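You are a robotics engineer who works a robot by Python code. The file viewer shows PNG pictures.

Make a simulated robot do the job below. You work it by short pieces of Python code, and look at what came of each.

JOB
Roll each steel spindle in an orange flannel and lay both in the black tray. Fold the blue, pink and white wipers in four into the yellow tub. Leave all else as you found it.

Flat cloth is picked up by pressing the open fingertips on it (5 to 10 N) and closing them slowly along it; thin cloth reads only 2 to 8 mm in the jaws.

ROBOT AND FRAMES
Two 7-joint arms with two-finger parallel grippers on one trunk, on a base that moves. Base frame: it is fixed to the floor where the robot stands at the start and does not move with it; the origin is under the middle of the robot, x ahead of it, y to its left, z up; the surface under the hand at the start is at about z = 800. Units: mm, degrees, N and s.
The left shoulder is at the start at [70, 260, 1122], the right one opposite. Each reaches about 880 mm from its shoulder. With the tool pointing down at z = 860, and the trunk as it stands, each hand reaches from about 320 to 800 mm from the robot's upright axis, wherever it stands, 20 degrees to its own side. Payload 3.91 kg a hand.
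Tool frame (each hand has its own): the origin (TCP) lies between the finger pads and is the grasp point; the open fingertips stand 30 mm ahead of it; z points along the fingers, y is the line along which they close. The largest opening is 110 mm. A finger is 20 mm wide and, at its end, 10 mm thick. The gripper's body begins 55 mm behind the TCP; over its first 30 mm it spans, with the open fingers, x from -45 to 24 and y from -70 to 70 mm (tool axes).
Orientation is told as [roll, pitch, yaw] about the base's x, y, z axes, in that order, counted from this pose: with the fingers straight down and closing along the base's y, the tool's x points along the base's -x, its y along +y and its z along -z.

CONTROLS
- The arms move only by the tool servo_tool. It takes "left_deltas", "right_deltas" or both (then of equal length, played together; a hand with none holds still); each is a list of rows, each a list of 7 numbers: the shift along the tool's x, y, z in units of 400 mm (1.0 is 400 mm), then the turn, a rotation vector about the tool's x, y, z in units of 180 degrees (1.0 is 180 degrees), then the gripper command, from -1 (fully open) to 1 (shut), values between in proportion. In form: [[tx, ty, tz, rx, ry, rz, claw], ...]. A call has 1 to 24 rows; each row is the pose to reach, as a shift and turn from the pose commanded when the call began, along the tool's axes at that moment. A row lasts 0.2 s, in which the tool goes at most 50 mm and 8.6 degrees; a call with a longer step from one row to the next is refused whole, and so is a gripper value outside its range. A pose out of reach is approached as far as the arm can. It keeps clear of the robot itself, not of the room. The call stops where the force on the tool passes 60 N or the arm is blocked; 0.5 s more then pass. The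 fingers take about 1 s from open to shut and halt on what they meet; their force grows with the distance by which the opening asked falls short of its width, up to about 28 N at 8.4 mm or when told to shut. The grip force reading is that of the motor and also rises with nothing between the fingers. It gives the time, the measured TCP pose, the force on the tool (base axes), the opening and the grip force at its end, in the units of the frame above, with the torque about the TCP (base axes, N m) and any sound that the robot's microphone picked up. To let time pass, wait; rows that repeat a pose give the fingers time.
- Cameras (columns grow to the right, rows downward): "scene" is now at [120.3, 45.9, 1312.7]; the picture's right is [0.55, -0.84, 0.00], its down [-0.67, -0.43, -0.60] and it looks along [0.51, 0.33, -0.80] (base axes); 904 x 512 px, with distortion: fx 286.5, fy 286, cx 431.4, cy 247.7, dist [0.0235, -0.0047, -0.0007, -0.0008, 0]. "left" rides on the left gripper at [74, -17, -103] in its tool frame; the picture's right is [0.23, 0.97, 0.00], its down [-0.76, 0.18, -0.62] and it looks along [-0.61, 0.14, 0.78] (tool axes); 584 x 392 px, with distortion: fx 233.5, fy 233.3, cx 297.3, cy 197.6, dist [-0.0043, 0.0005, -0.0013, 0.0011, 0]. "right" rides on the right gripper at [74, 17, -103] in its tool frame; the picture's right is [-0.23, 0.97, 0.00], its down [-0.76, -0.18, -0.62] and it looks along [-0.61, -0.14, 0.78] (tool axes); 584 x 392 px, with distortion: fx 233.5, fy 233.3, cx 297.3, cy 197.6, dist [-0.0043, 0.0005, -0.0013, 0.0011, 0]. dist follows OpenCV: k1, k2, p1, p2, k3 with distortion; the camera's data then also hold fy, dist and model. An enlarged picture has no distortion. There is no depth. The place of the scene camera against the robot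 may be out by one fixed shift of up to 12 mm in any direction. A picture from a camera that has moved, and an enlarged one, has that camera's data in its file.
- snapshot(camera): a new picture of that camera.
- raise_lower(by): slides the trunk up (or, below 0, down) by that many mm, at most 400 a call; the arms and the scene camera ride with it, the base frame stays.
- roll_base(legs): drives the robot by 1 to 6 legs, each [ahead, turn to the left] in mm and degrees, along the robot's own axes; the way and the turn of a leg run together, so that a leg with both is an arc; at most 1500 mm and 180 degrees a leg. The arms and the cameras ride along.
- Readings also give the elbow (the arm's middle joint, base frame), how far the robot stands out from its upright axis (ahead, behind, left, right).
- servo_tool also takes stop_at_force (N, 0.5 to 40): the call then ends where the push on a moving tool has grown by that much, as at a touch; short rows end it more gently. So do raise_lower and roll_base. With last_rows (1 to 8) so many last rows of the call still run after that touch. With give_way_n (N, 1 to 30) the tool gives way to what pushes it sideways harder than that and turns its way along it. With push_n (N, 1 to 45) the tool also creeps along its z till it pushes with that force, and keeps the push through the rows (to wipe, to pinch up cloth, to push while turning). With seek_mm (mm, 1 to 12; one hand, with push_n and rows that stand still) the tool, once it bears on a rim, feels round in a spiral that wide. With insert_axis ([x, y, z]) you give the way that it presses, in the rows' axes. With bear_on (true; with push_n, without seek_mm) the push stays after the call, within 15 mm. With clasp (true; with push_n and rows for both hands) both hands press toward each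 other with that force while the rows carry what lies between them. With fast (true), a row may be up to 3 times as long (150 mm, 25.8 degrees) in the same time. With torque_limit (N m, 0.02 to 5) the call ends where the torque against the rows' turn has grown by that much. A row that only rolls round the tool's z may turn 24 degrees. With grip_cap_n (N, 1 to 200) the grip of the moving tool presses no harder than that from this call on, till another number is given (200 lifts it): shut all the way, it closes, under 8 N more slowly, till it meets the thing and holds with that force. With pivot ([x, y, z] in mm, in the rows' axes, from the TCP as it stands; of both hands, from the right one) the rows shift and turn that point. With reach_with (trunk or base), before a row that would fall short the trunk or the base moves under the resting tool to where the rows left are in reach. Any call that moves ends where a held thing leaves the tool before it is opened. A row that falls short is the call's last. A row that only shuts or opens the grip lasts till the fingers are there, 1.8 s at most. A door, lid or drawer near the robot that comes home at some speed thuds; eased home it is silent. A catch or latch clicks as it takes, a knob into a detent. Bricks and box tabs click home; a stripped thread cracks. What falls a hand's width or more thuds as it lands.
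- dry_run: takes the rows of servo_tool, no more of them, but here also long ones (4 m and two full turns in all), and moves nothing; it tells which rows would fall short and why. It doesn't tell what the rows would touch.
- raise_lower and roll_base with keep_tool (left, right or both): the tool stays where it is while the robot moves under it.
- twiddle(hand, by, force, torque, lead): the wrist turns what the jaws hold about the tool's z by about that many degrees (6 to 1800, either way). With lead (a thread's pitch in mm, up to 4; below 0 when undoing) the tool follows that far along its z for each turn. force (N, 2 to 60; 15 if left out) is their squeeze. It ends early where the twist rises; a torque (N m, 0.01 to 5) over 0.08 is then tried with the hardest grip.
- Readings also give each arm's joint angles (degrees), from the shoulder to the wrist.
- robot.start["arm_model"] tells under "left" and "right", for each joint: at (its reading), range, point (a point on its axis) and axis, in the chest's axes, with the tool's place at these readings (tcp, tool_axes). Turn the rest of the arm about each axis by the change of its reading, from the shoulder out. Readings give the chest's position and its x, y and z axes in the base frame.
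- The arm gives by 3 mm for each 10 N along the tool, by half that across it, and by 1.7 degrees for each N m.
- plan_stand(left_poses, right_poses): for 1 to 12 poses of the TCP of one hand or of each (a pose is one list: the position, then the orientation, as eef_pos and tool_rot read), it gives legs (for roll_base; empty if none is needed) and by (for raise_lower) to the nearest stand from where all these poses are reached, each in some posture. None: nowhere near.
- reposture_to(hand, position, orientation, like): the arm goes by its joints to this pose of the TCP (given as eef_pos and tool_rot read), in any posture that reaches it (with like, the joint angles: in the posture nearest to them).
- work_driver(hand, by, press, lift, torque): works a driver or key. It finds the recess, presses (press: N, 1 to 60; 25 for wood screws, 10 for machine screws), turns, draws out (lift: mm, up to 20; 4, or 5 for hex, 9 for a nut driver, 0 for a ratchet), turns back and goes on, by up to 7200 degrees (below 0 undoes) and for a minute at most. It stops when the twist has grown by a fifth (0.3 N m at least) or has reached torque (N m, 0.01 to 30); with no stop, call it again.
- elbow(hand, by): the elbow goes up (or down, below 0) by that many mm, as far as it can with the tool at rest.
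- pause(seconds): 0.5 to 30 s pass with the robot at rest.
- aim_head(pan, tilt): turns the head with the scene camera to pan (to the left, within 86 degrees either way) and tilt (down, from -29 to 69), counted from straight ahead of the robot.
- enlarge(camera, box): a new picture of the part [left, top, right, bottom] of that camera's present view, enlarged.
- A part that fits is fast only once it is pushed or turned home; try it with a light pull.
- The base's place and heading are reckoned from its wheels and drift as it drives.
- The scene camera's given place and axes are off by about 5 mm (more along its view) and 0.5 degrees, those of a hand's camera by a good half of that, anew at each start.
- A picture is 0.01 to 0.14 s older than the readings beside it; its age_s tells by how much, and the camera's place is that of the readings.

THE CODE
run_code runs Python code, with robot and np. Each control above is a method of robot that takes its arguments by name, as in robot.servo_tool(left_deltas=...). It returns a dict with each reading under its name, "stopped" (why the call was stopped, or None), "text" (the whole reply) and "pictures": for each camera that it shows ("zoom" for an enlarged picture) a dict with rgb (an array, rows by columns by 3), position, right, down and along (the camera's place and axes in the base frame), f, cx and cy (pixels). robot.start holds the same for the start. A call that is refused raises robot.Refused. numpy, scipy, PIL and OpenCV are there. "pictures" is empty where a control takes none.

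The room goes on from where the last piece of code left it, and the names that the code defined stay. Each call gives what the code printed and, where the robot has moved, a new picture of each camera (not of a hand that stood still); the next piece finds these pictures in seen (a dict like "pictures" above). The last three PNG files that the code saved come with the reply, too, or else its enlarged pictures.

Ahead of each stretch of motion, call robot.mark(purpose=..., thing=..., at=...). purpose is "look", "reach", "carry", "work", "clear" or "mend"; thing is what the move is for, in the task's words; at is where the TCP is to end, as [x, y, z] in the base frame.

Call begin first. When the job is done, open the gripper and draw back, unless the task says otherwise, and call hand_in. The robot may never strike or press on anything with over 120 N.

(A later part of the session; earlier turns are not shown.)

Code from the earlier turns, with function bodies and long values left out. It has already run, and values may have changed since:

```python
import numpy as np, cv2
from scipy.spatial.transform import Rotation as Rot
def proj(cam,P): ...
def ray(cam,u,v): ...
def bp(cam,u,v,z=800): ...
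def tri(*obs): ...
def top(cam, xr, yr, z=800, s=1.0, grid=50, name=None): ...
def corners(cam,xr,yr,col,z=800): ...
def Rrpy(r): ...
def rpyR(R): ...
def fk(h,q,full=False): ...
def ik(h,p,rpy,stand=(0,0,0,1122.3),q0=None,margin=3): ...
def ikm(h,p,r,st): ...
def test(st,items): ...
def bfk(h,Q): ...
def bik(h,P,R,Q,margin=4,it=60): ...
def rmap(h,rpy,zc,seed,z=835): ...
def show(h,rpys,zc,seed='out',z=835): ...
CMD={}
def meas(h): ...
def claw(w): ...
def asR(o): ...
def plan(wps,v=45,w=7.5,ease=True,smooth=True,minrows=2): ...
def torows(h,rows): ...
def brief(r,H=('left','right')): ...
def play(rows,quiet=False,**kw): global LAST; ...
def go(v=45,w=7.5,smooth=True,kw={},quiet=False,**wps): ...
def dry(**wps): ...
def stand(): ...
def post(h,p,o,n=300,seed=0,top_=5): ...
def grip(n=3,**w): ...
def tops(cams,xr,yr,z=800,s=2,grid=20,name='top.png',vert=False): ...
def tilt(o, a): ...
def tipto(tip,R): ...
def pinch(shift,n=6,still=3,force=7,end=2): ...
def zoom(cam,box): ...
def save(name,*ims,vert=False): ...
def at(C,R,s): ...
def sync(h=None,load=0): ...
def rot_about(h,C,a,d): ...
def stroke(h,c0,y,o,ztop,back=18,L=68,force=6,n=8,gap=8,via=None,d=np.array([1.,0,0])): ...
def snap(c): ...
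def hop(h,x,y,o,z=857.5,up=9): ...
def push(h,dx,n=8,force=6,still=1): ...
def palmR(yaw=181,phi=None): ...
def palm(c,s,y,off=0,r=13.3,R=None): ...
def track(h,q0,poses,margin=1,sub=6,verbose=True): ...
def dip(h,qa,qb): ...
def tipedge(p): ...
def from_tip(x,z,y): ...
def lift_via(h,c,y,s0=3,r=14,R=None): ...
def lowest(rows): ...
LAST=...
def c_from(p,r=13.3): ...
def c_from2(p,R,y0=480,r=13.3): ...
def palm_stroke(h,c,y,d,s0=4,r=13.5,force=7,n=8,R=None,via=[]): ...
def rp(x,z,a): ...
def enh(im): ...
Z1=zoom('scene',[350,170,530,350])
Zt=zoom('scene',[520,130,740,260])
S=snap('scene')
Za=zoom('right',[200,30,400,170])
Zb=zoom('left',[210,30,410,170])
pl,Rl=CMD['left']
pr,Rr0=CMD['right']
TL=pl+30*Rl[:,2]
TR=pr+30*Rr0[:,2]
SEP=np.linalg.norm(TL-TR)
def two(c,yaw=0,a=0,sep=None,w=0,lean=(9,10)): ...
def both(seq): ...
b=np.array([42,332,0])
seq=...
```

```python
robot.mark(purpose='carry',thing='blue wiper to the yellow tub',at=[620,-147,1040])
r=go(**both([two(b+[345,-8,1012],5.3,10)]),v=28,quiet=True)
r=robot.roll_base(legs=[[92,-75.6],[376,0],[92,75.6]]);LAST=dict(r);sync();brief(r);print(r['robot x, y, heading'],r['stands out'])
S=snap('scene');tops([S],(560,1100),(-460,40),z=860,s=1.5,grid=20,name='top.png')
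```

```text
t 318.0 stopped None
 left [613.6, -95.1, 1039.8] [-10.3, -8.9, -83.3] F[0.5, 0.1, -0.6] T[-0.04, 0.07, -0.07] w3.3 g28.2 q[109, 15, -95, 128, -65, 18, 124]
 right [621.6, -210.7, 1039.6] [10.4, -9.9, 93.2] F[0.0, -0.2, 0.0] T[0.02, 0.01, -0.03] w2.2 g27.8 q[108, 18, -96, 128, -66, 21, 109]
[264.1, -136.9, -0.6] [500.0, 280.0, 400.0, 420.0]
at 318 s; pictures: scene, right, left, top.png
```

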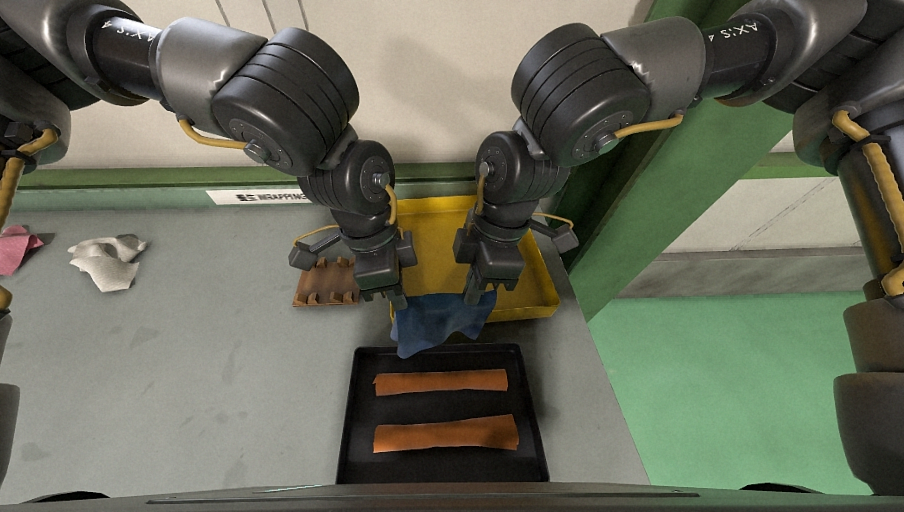

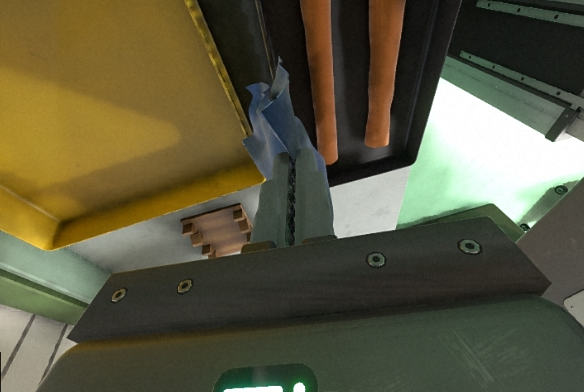

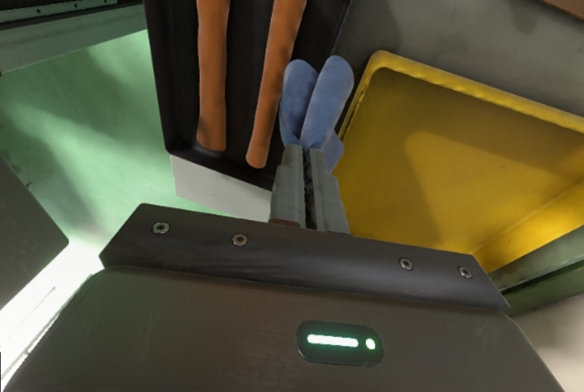

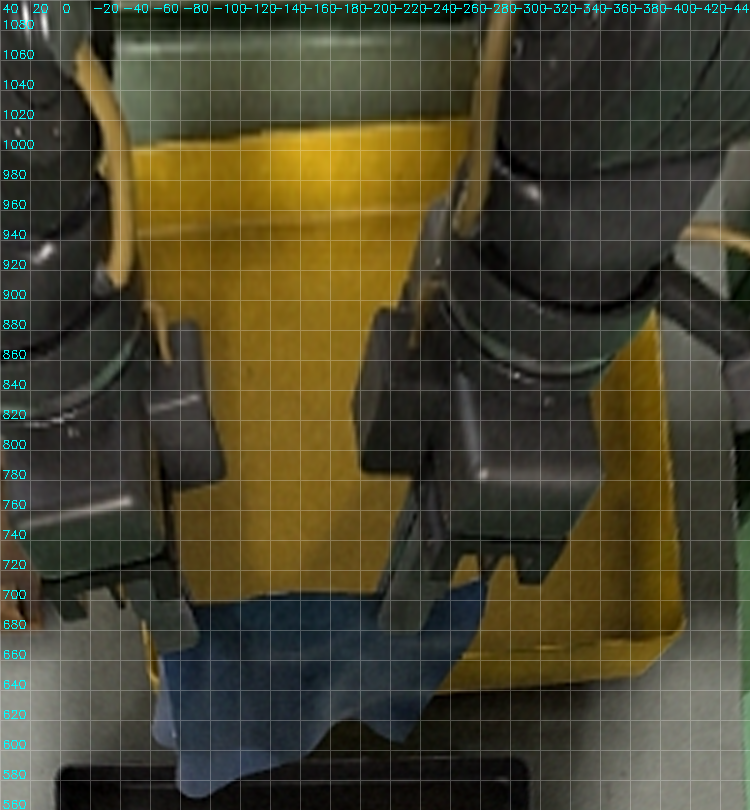

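```python
r=robot.pause(seconds=2.0);LAST=dict(r)
S=snap('scene');L=snap('left');Rr_=snap('right')
tops([L,Rr_],(560,1100),(-460,40),z=860,s=1.5,grid=20,name='top.png')
Z1=zoom('scene',[360,260,540,380]);save('z1.png',enh(Z1['rgb']))
Za=zoom('right',[180,30,400,190]);Zb=zoom('left',[200,30,420,190])
save('z.png',Za,Zb)
```

```text
at 322 s; pictures: scene, top.png, z1.png, z.png
```

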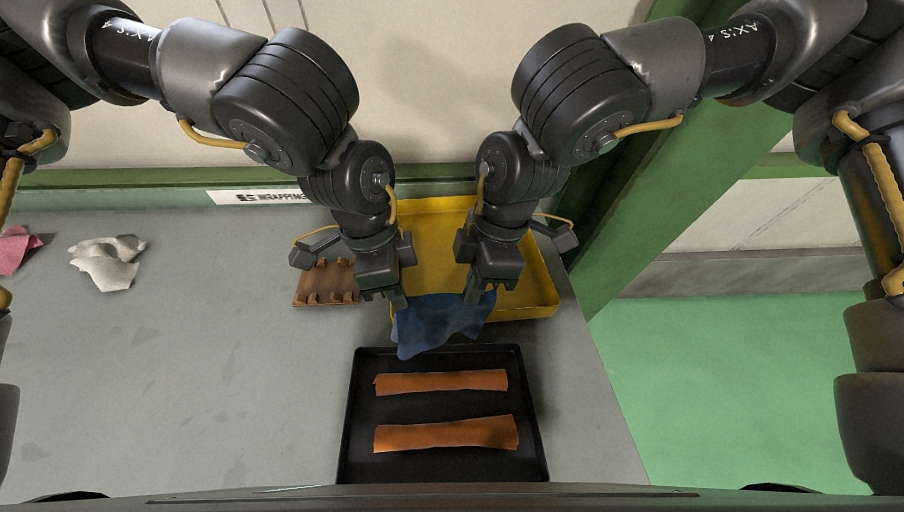

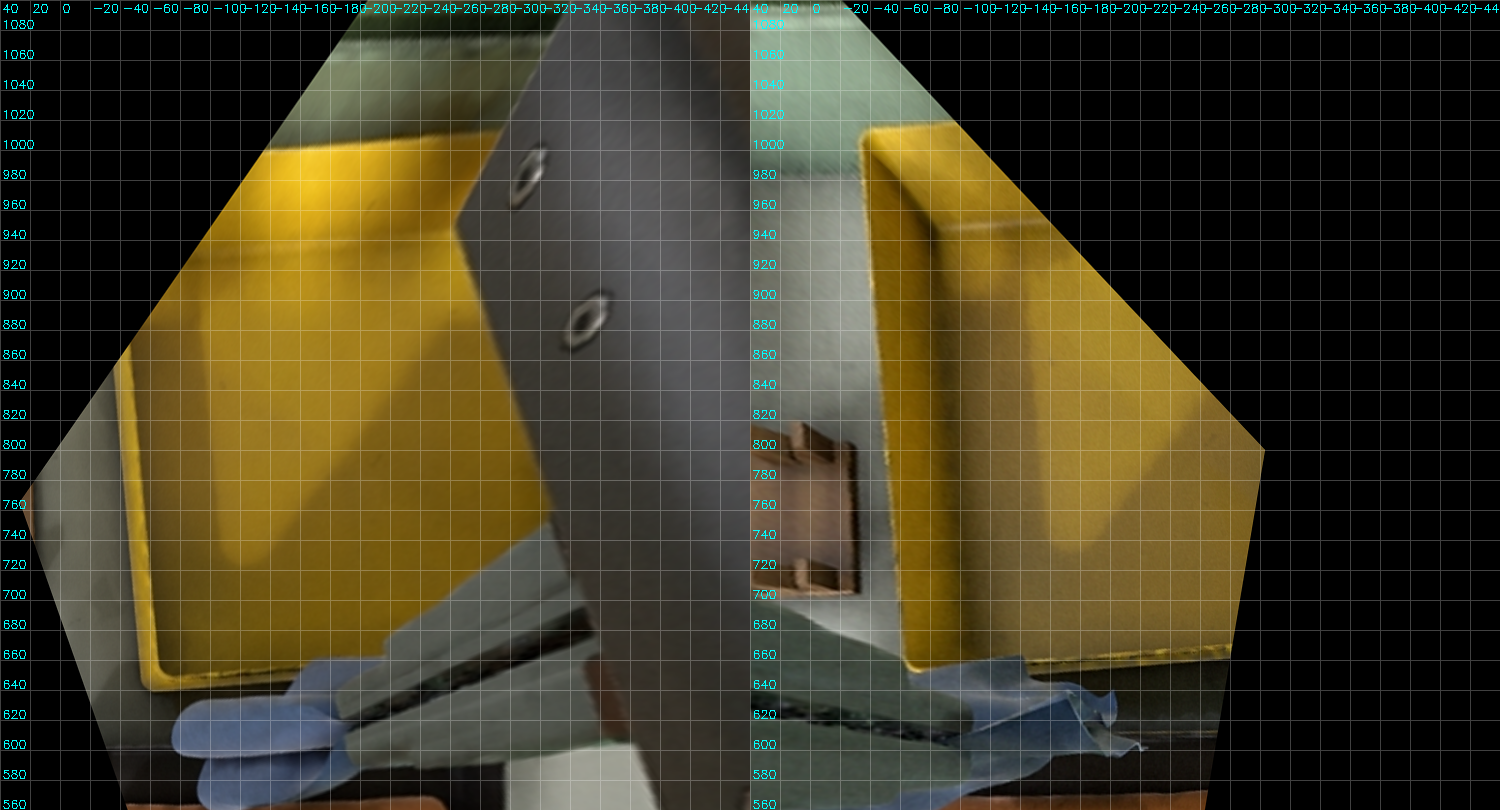

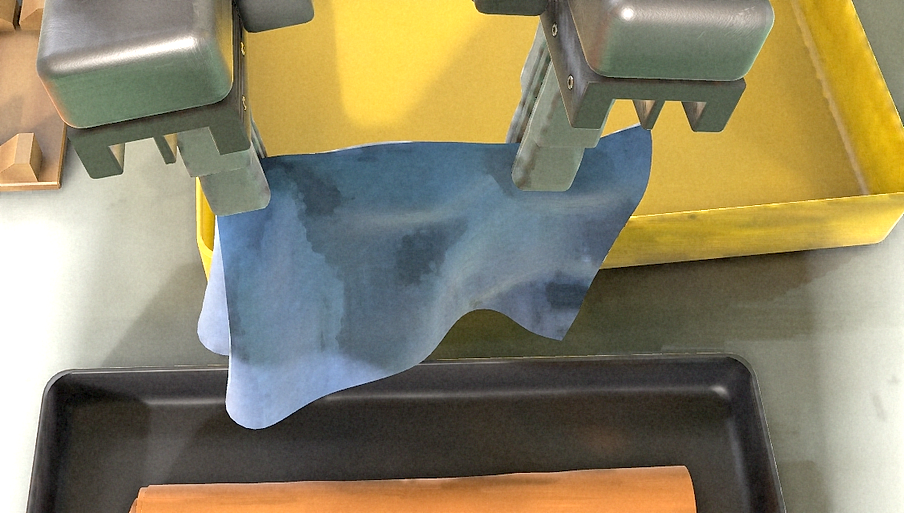

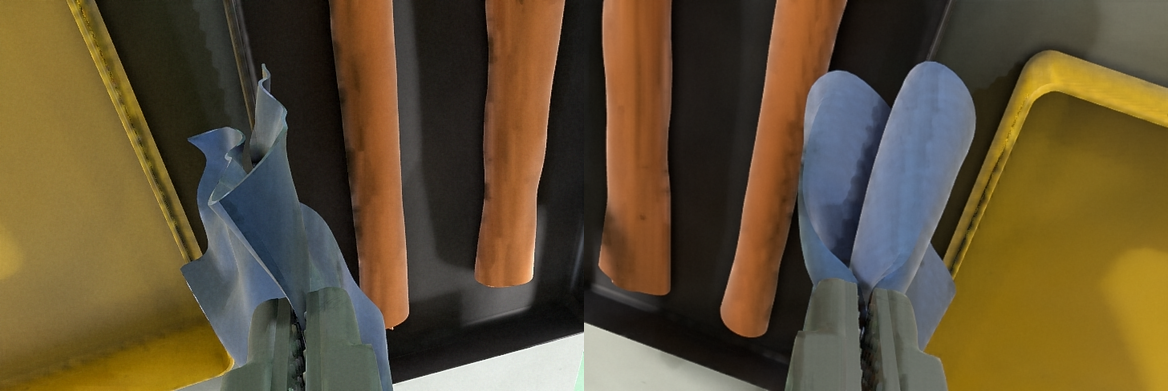

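```python
Y=4.6
seq=[two([622,-153,978],Y,10),two([655,-150,952],Y,10),two([705,-146,918],Y,10),two([770,-140,882],Y,10),two([850,-133,850],Y,6),two([920,-126,834],Y,-3),two([978,-121,828],Y,-12)]
dry(**both(seq))
robot.mark(purpose='carry',thing='blue wiper into the yellow tub',at=[975,-121,858])
r=go(**both(seq),v=[20,20,20,22,24,24,22])
S=snap('scene');L=snap('left');Rr_=snap('right')
Z1=zoom('scene',[360,170,560,330]);save('z1.png',Z1)
```

```text
every row is in reach
t 326.5 stopped None
 left [967.3, -65.5, 856.7] [12.2, -8.7, -87.5] F[-0.7, -0.3, -0.3] T[0.02, -0.06, -0.02] w3.1 g28.0 q[89, -1, -123, 46, -49, 16, 61]
 right [976.5, -179.4, 857.4] [-12.3, -9.6, 96.9] F[0.3, -0.9, 0.6] T[0.09, 0.08, 0.03] w2.2 g27.6 q[86, -10, -127, 30, -49, 27, 49]
  left joints allow a turn about the tool's z of: [250.0, -290.0] | right joints allow a turn about the tool's z of: [130.0, -240.0]
at 326 s; pictures: scene, right, left, z1.png
```

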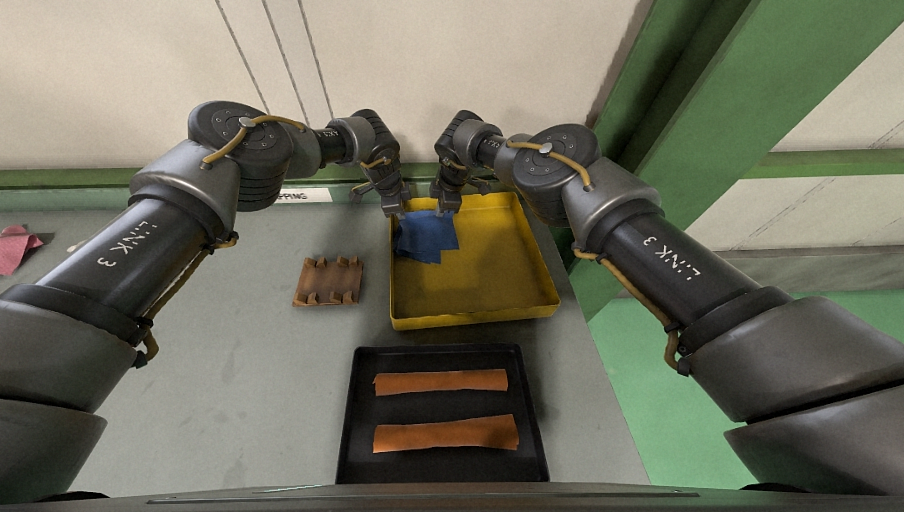

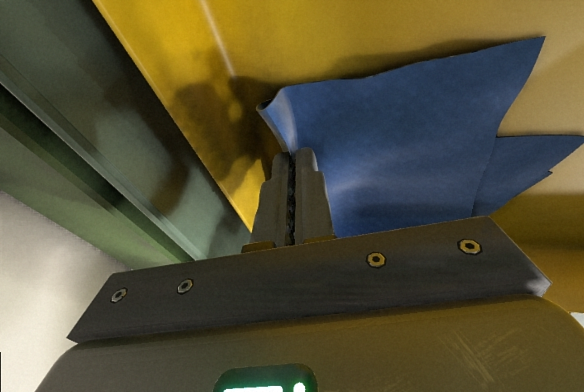

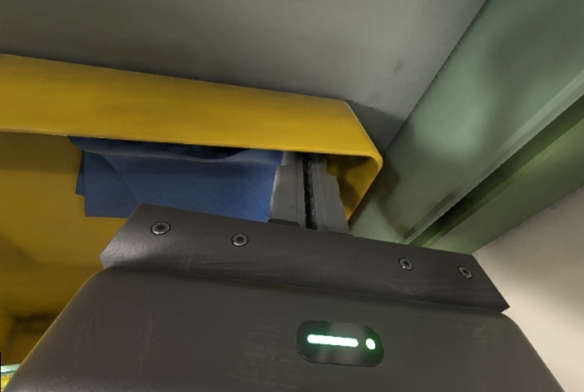

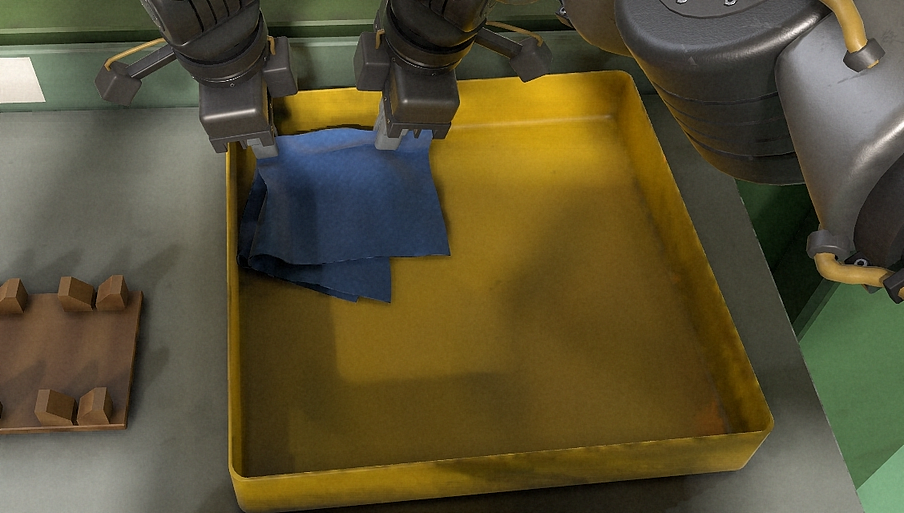

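```python
Z1=zoom('scene',[385,195,475,275])
tops([Z1,L,Rr_],(760,1030),(-250,-20),z=808,s=2.5,grid=20,name='top.png')
save('z1.png',enh(Z1['rgb']))
Za=zoom('right',[230,20,584,250]);Zb=zoom('left',[50,110,330,250])
save('z.png',enh(Za['rgb']),enh(Zb['rgb']))
```

```text
at 326 s; pictures: top.png, z1.png, z.png
```

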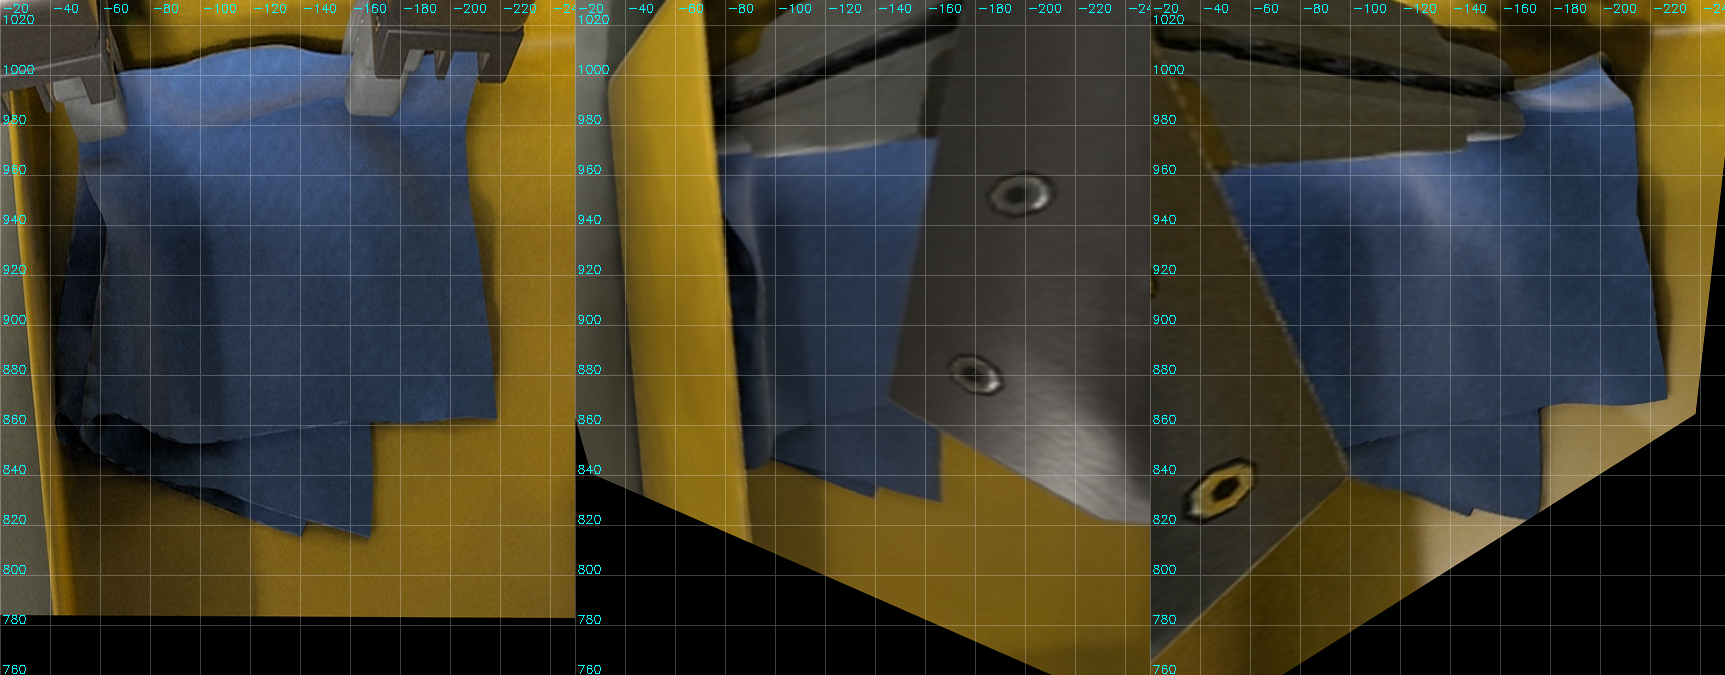

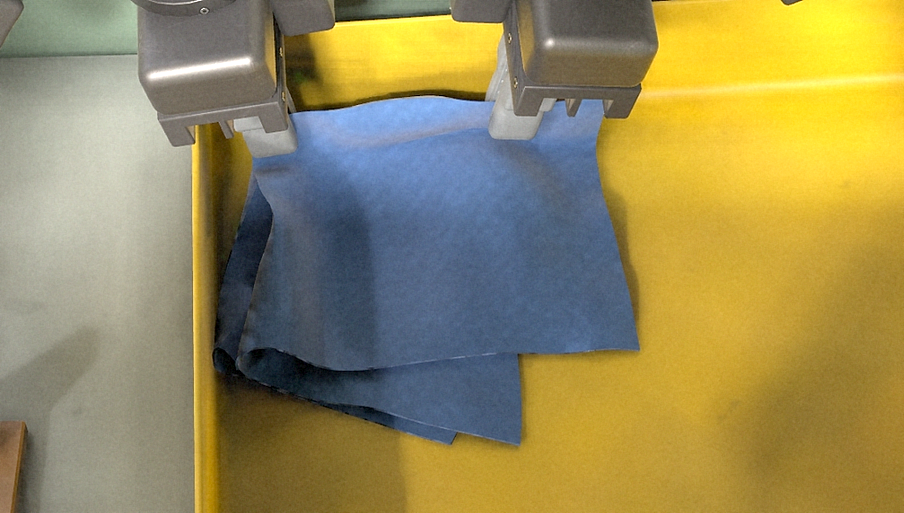

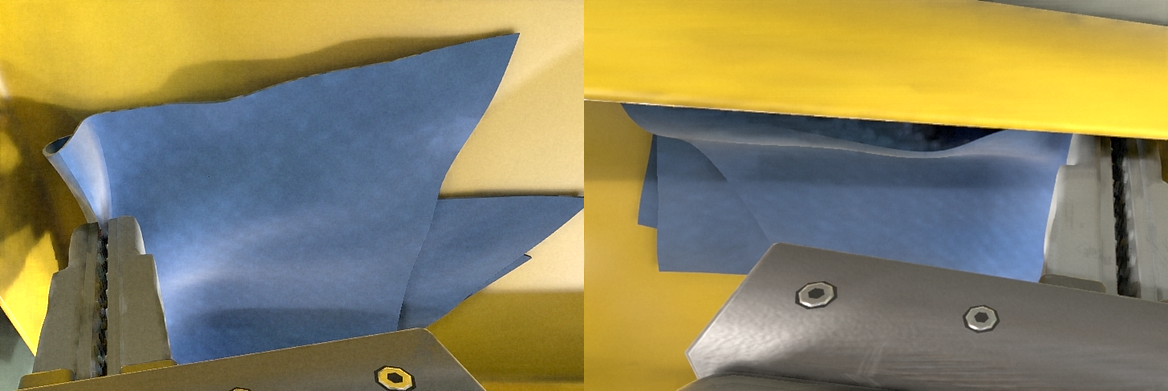

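```python
def corner_pose(c,R,w,hw=8):
    """TCP so that the lowest fingertip corner is at c"""
    cs=[R@np.array([x,y,30]) for x in(-hw,hw) for y in (-w/2-10,w/2+10)]
    k=min(cs,key=lambda v:v[2]);return np.array(c,float)-k
Rz=lambda a:Rot.from_euler('z',a,degrees=True).as_matrix()
Rp=Rz(4.6)@tilt([0,-16,90],-20)
pr,R0=CMD['right']
c0=np.array([836,-128,806.])
wp=[(pr+[0,0,2],R0,16),(pr+[-6,-3,45],R0,20),(corner_pose(c0+[20,-20,50],Rp,50),Rp,50),(corner_pose(c0+[0,0,10],Rp,50),Rp,50)]
dry(right=wp+[(corner_pose(c0,Rp,50),Rp,50)])
```

```text
every row is in reach
at 326 s; pictures: scene
```

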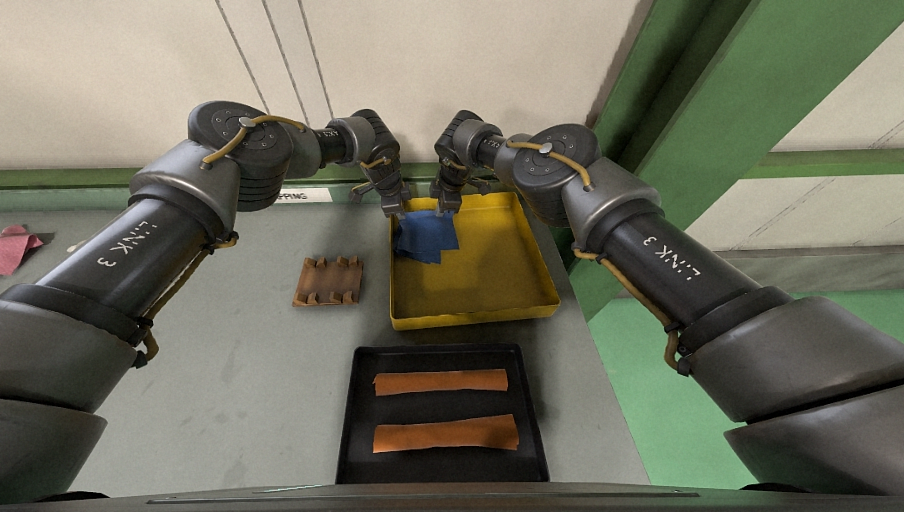

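```python
robot.mark(purpose='mend',thing='blue wiper, square up inner layers',at=list(corner_pose(c0,Rp,50)))
r=grip(n=4,right=16)
r=go(right=wp[1:],v=[18,35,25])
Z1=zoom('scene',[385,195,475,275]);Rr_=snap('right');L=snap('left')
tops([Z1,L,Rr_],(760,1030),(-250,-20),z=807,s=2.5,grid=20,name='top.png')
save('z1.png',enh(Z1['rgb']))
```

```text
t 328.4 stopped None
 right [977.6, -180.2, 856.7] [-12.2, -9.7, 96.8] F[0.4, -0.5, 0.0] T[0.08, 0.06, 0.03] w16.2 g0.1 q[86, -10, -128, 29, -48, 28, 49]
  right joints allow a turn about the tool's z of: [130.0, -240.0]
t 330.6 stopped None
 right [858.8, -127.0, 856.5] [-20.6, -14.9, 100.1] F[0.3, -0.2, 0.6] T[0.01, 0.07, 0.03] w50.4 g0.1 q[89, 5, -115, 82, -44, -11, 69]
  right joints allow a turn about the tool's z of: [140.0, -260.0]
at 331 s; pictures: scene, right, top.png, z1.png
```

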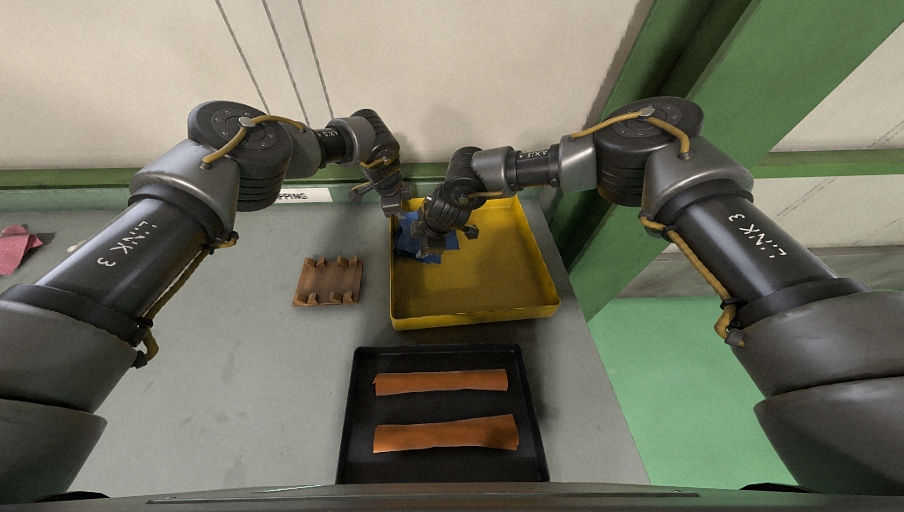

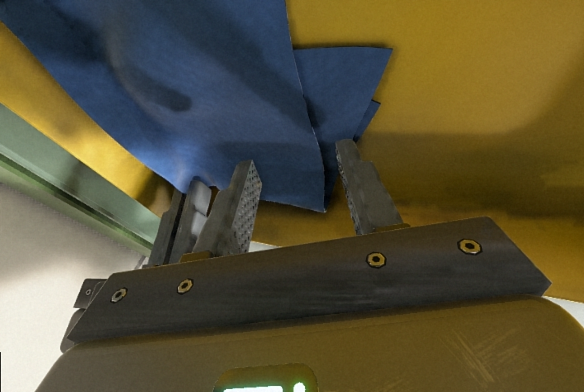

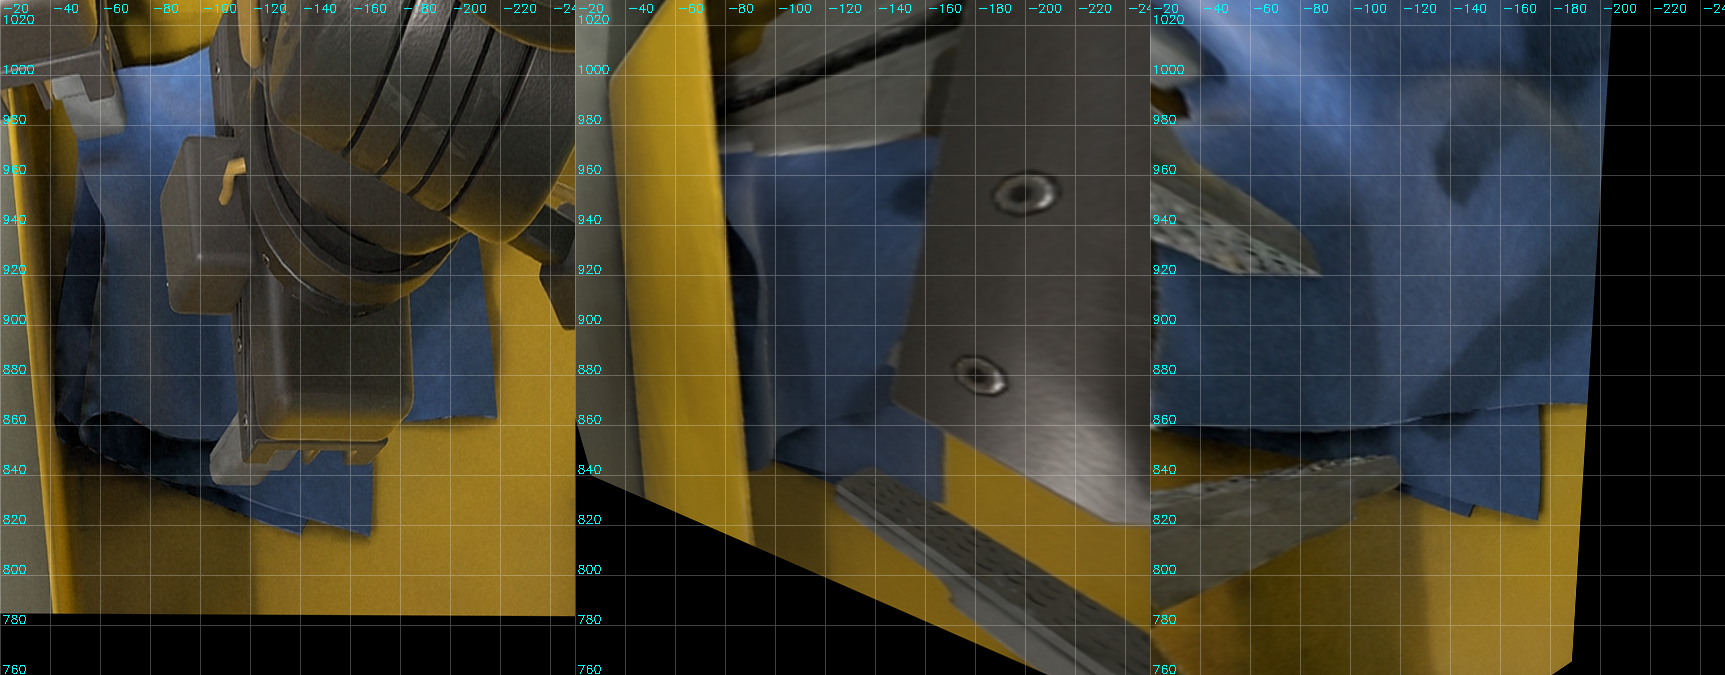

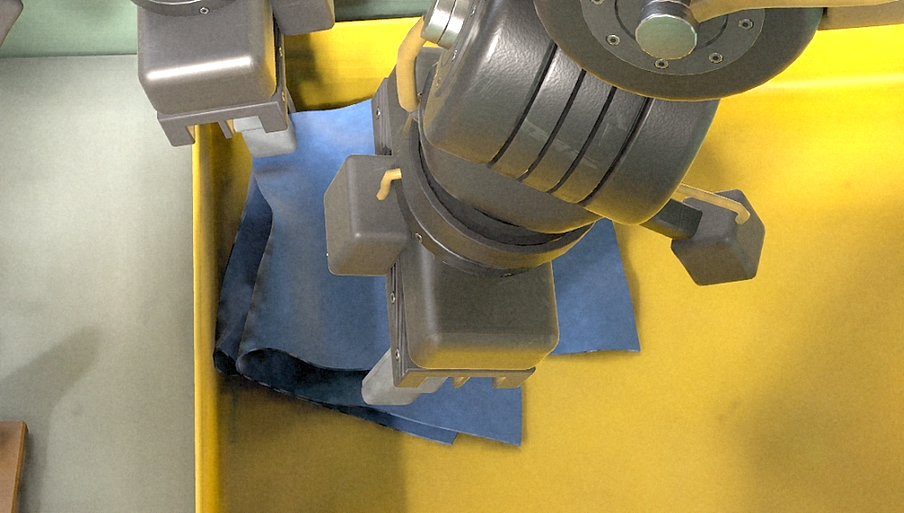

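```python
c0=np.array([837,-138,807.]);Cc=np.array([975,-66,807.])
r=go(right=[(corner_pose(c0,Rp,50),Rp,50)],v=8)
p0=CMD['right'][0]
rows=[(p0,Rp,50)]*3
for a in np.linspace(0,17,12)[1:]:
    rows.append((p0+(Cc+Rz(a)@(c0-Cc)-c0),Rp,50))
r=play({'right':rows},push_n=4)
Z1=zoom('scene',[385,195,485,275]);Rr_=snap('right');L=snap('left')
tops([Z1,L,Rr_],(760,1030),(-270,-20),z=807,s=2.3,grid=20,name='top.png')
save('z1.png',enh(Z1['rgb']))
```

```text
t 331.6 stopped None
 right [859.8, -137.4, 848.2] [-20.6, -14.9, 100.1] F[0.1, 0.0, 0.9] T[0.03, 0.02, 0.01] w50.2 g0.0 q[88, 6, -116, 82, -43, -12, 67]
  right joints allow a turn about the tool's z of: [140.0, -260.0]
t 334.8 stopped None
 right [886.8, -172.7, 847.5] [-20.7, -15.1, 100.1] F[-0.6, 0.7, 5.1] T[0.05, 0.18, 0.0] w50.2 g0.2 q[88, 10, -116, 79, -41, -8, 62]
  right joints allow a turn about the tool's z of: [190.0, -250.0]
at 335 s; pictures: scene, right, top.png, z1.png
```

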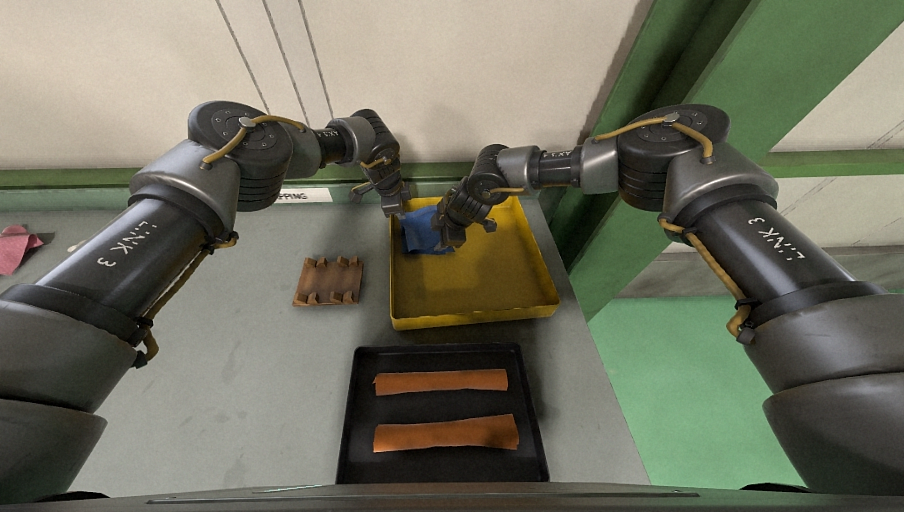

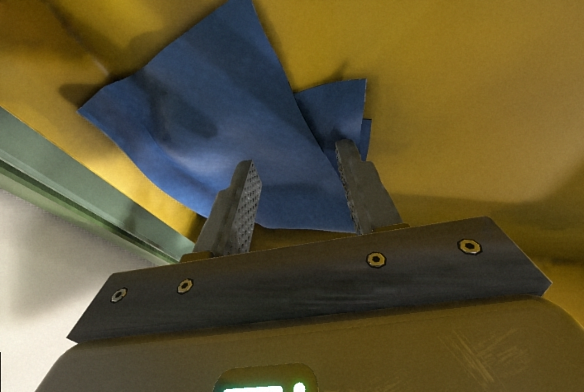

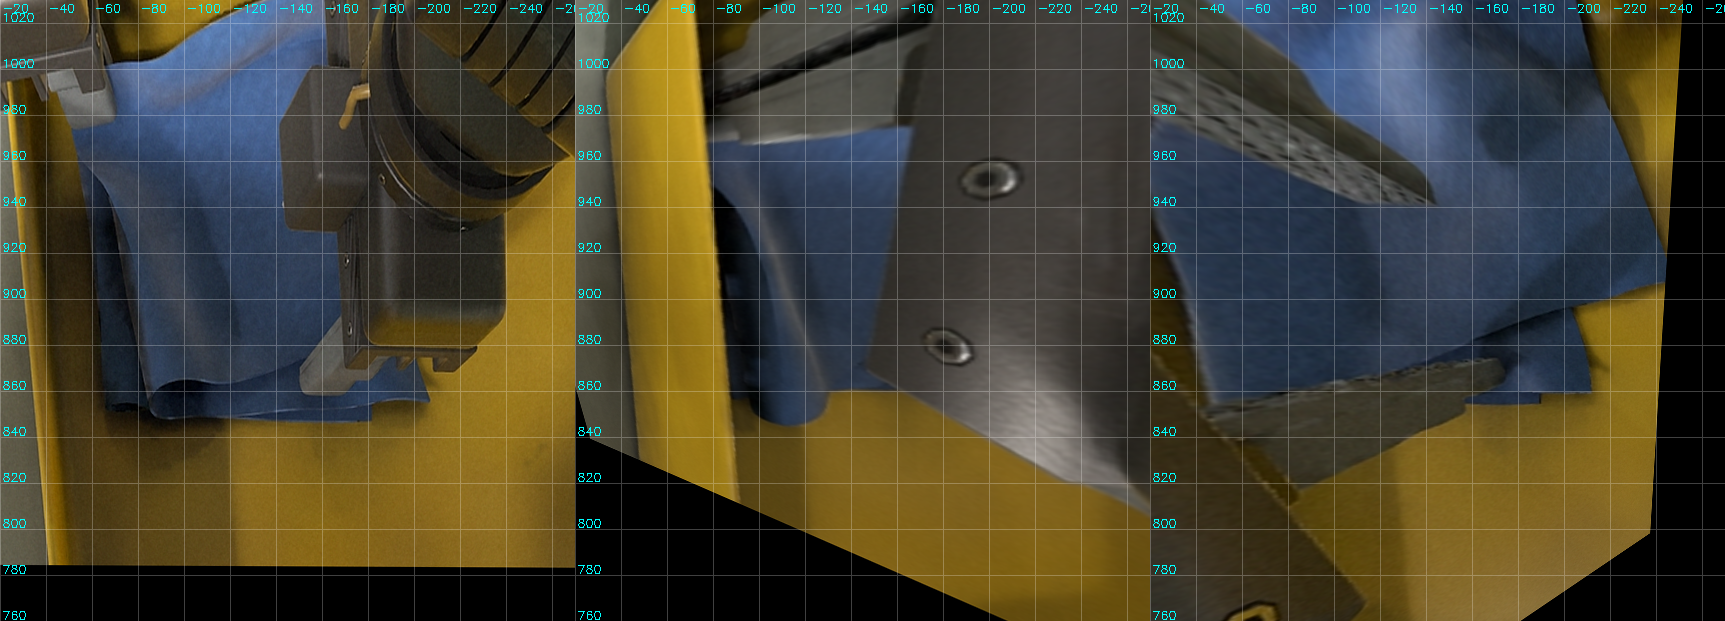

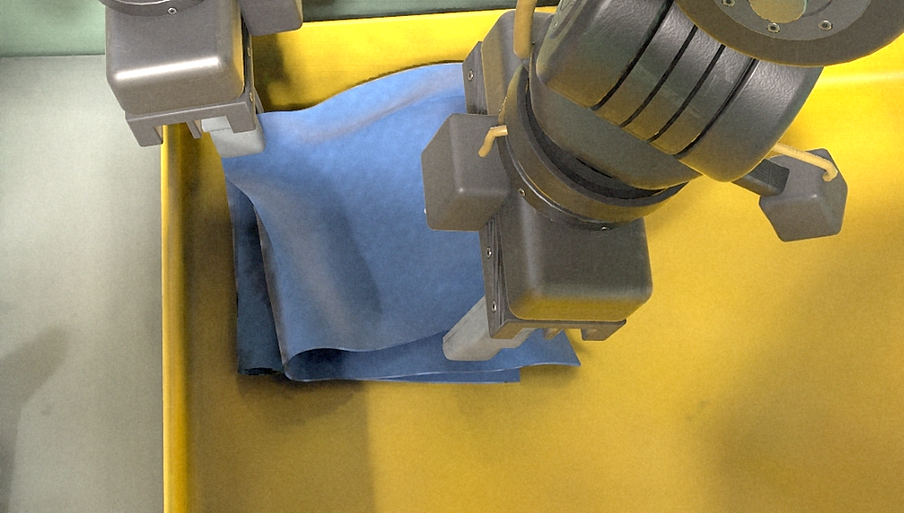

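```python
robot.mark(purpose='mend',thing='blue wiper, let the layers hang into line',at=[620,-95,1040])
pr,R0=CMD['right']
r=go(right=[(pr+[-3,-6,35],R0,50),(pr+[-90,-90,110],Rz(4.6)@tilt([0,-22,90],-8),50)],v=[20,40],quiet=True)
RL=Rz(4.6)@tilt([0,-4,-90],-6);RL2=Rz(4.6)@tilt([0,0,-90],6)
Rq=Rz(4.6)@tilt([0,-28,90],0)
wl=[(tipto([950,-72,870],RL),RL,0),(tipto([885,-80,980],RL),RL,0),(tipto([780,-88,1030],RL2),RL2,0),(tipto([620,-98,1035],RL2),RL2,0)]
wr=[(tipto([760,-290,960],Rq),Rq,50),(tipto([720,-310,1000],Rq),Rq,50),(tipto([670,-320,1030],Rq),Rq,50),(tipto([630,-320,1035],Rq),Rq,50)]
dry(left=wl,right=wr)
r=go(left=wl,right=wr,v=[18,25,28,28])
S=snap('scene');Z1=zoom('scene',[350,220,560,380]);save('z1.png',enh(Z1['rgb']))
```

```text
every row is in reach
t 341.3 stopped None
 left [622.7, -98.1, 1064.8] [-5.9, 0.2, -85.4] F[0.4, 0.0, -0.4] T[0.0, 0.04, -0.02] w3.1 g27.5 q[119, 8, -99, 124, -66, 26, 124]
 right [632.0, -335.9, 1060.0] [-0.3, -28.1, 94.8] F[0.2, -0.4, 0.4] T[0.04, 0.03, 0.02] w50.4 g0.0 q[115, 53, -103, 140, -54, 17, 89]
  left joints allow a turn about the tool's z of: [290.0, -50.0] | right joints allow a turn about the tool's z of: [80.0, -260.0]
at 342 s; pictures: scene, right, left, z1.png
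```

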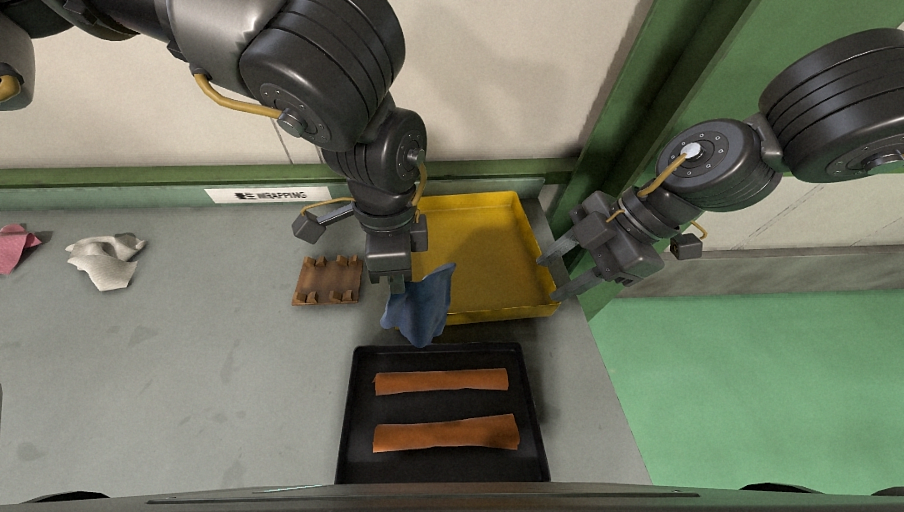

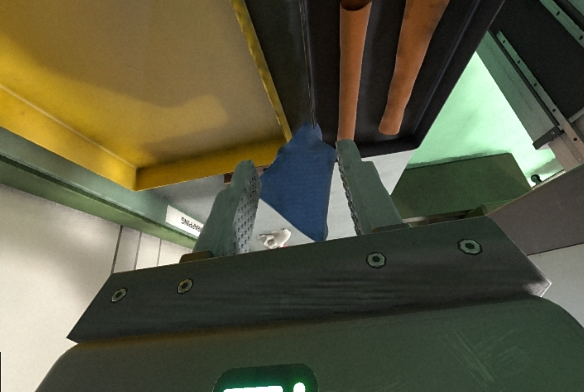

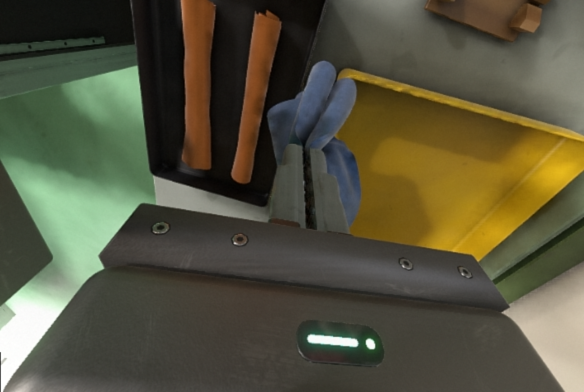

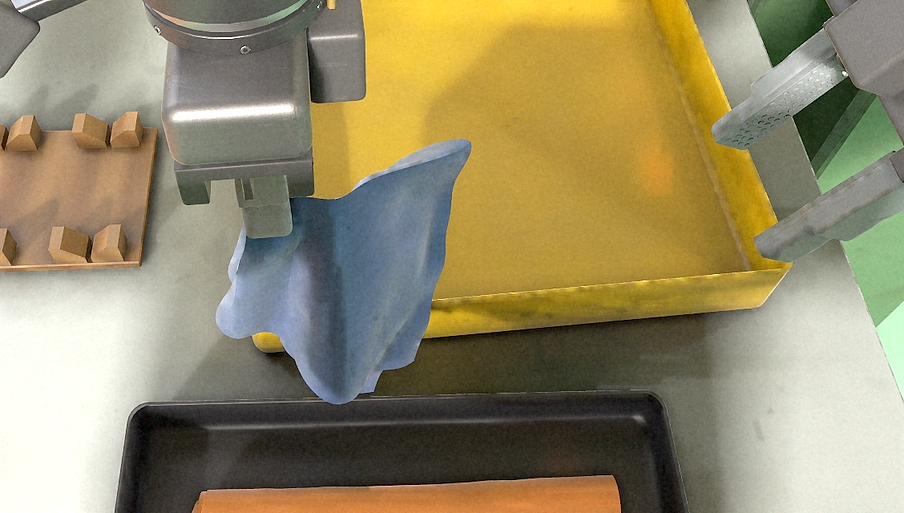

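```python
Z1=zoom('scene',[360,255,490,355]);save('z1.png',enh(Z1['rgb']))
Za=zoom('right',[215,105,395,250]);Zb=zoom('left',[210,50,420,240])
save('z.png',enh(Za['rgb']),enh(Zb['rgb']))
```

```text
at 346 s; pictures: z1.png, z.png
```

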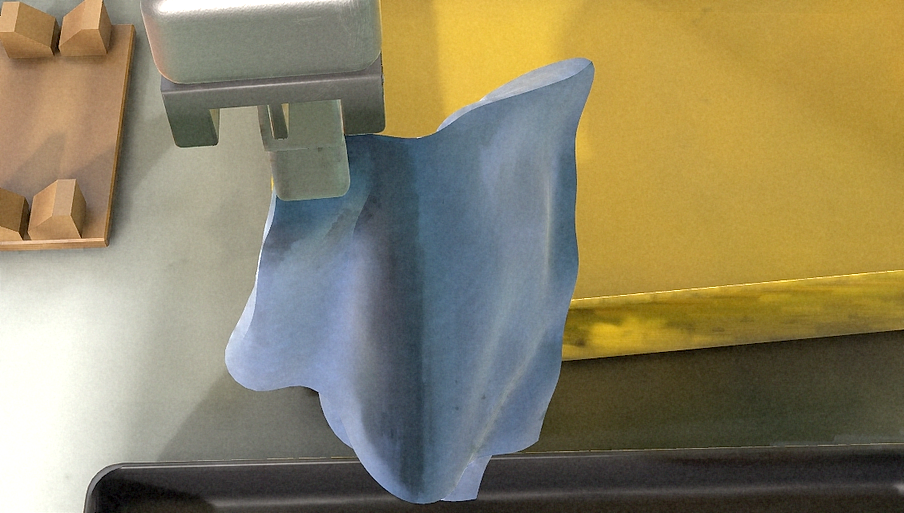

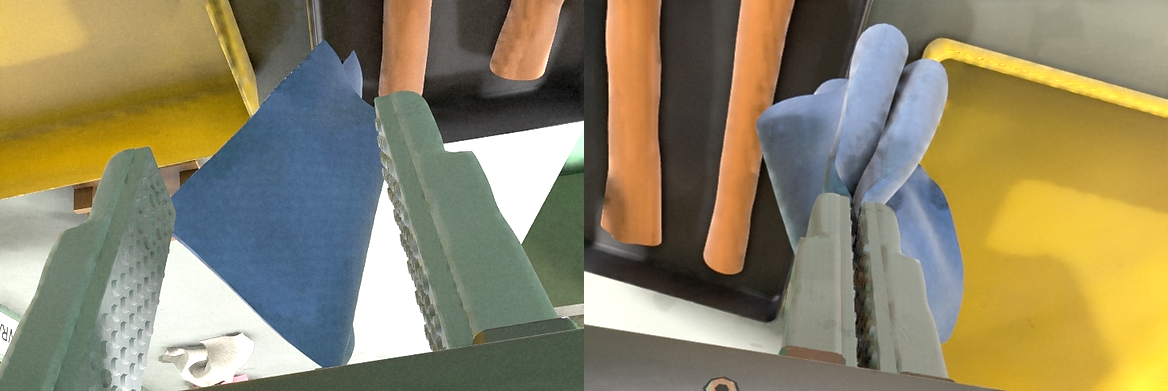

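```python
print('spine end',tri((Z1,590,60),(Za,172,225)))
print('spine end left cam',tri((Z1,590,60),(Zb,958-584,250)))
print('corner1',tri((Z1,540,441),(Za,325,42)))
print('corner2',tri((Z1,478,498),(Za,353,52)))
print('tube end',tri((Z1,232,365),(Zb,885-584,28)))
print('flute end',tri((Z1,420,502),(Zb,760-584,112)))
pl,Rl=meas('left');print(pl+30*Rl[:,2])
```

```text
spine end (array([ 691.5, -180.7,  975.6]), [0.1, 0.1])
spine end left cam (array([ 720.9, -174.9,  900.7]), [21.2, 21.2])
corner1 (array([ 599.6, -162.9,  862.2]), [2.6, 2.6])
corner2 (array([ 581.8, -139.5,  852.9]), [2.8, 2.8])
tube end (array([613.3, -55.5, 900.9]), [3.7, 3.7])
flute end (array([ 564.3, -120.5,  893.7]), [0.4, 0.4])
[ 619.6  -98.2 1035. ]
at 346 s; pictures: none, as the robot has not moved
```

```python
def Lp(p,yaw,a,lean=0): 
    R=Rz(yaw)@tilt([0,-lean,-90],a);return (tipto(p,R),R,0)
wl=[Lp([612,-160,1032],2,6),Lp([625,-200,1018],0,6),Lp([665,-205,985],0,6),Lp([715,-200,945],0,6,4),Lp([780,-188,900],2,6,6),Lp([850,-163,860],4,3,8),Lp([915,-120,836],6,-4,9),Lp([966,-74,826],6,-10,9)]
Rq=Rz(4.6)@tilt([0,-22,90],-5)
wr=[(tipto(p,Rq),Rq,50) for p in ([640,-365,1035],[655,-390,1030],[680,-395,1020],[710,-390,1010],[745,-380,1000],[780,-365,985],[810,-345,970],[830,-325,960])]
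dry(left=wl,right=wr)
```

```text
every row is in reach
at 346 s; pictures: scene
```

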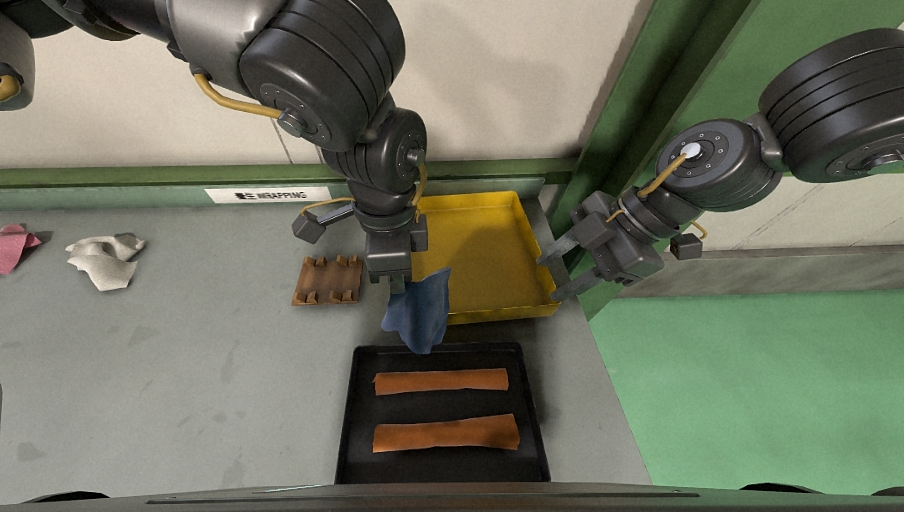

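```python
robot.mark(purpose='carry',thing='blue wiper into the yellow tub',at=[961,-70,855])
wr=[(tipto(p,Rq),Rq,50) for p in ([640,-362,1035],)+([650,-385,1030],)*7]
r=go(left=wl,right=wr,v=[26,22,20,20,22,24,24,20])
Z1=zoom('scene',[385,195,485,285]);Rr_=snap('right');L=snap('left')
tops([Z1,L,Rr_],(740,1030),(-280,-20),z=807,s=2.3,grid=20,name='top.png')
save('z1.png',enh(Z1['rgb']))
```

```text
t 352.2 stopped None
 left [959.7, -69.7, 854.8] [10.3, -8.9, -85.8] F[-0.5, -0.4, -0.1] T[0.02, -0.03, -0.02] w3.1 g27.6 q[89, -2, -124, 46, -50, 17, 63]
 right [649.2, -397.9, 1056.3] [-5.3, -21.9, 96.9] F[0.3, -0.4, 0.6] T[0.02, 0.04, 0.02] w50.4 g0.1 q[117, 60, -105, 138, -62, 16, 78]
  left joints allow a turn about the tool's z of: [250.0, -290.0] | right joints allow a turn about the tool's z of: [90.0, -250.0]
at 352 s; pictures: scene, right, left, top.png, z1.png
```

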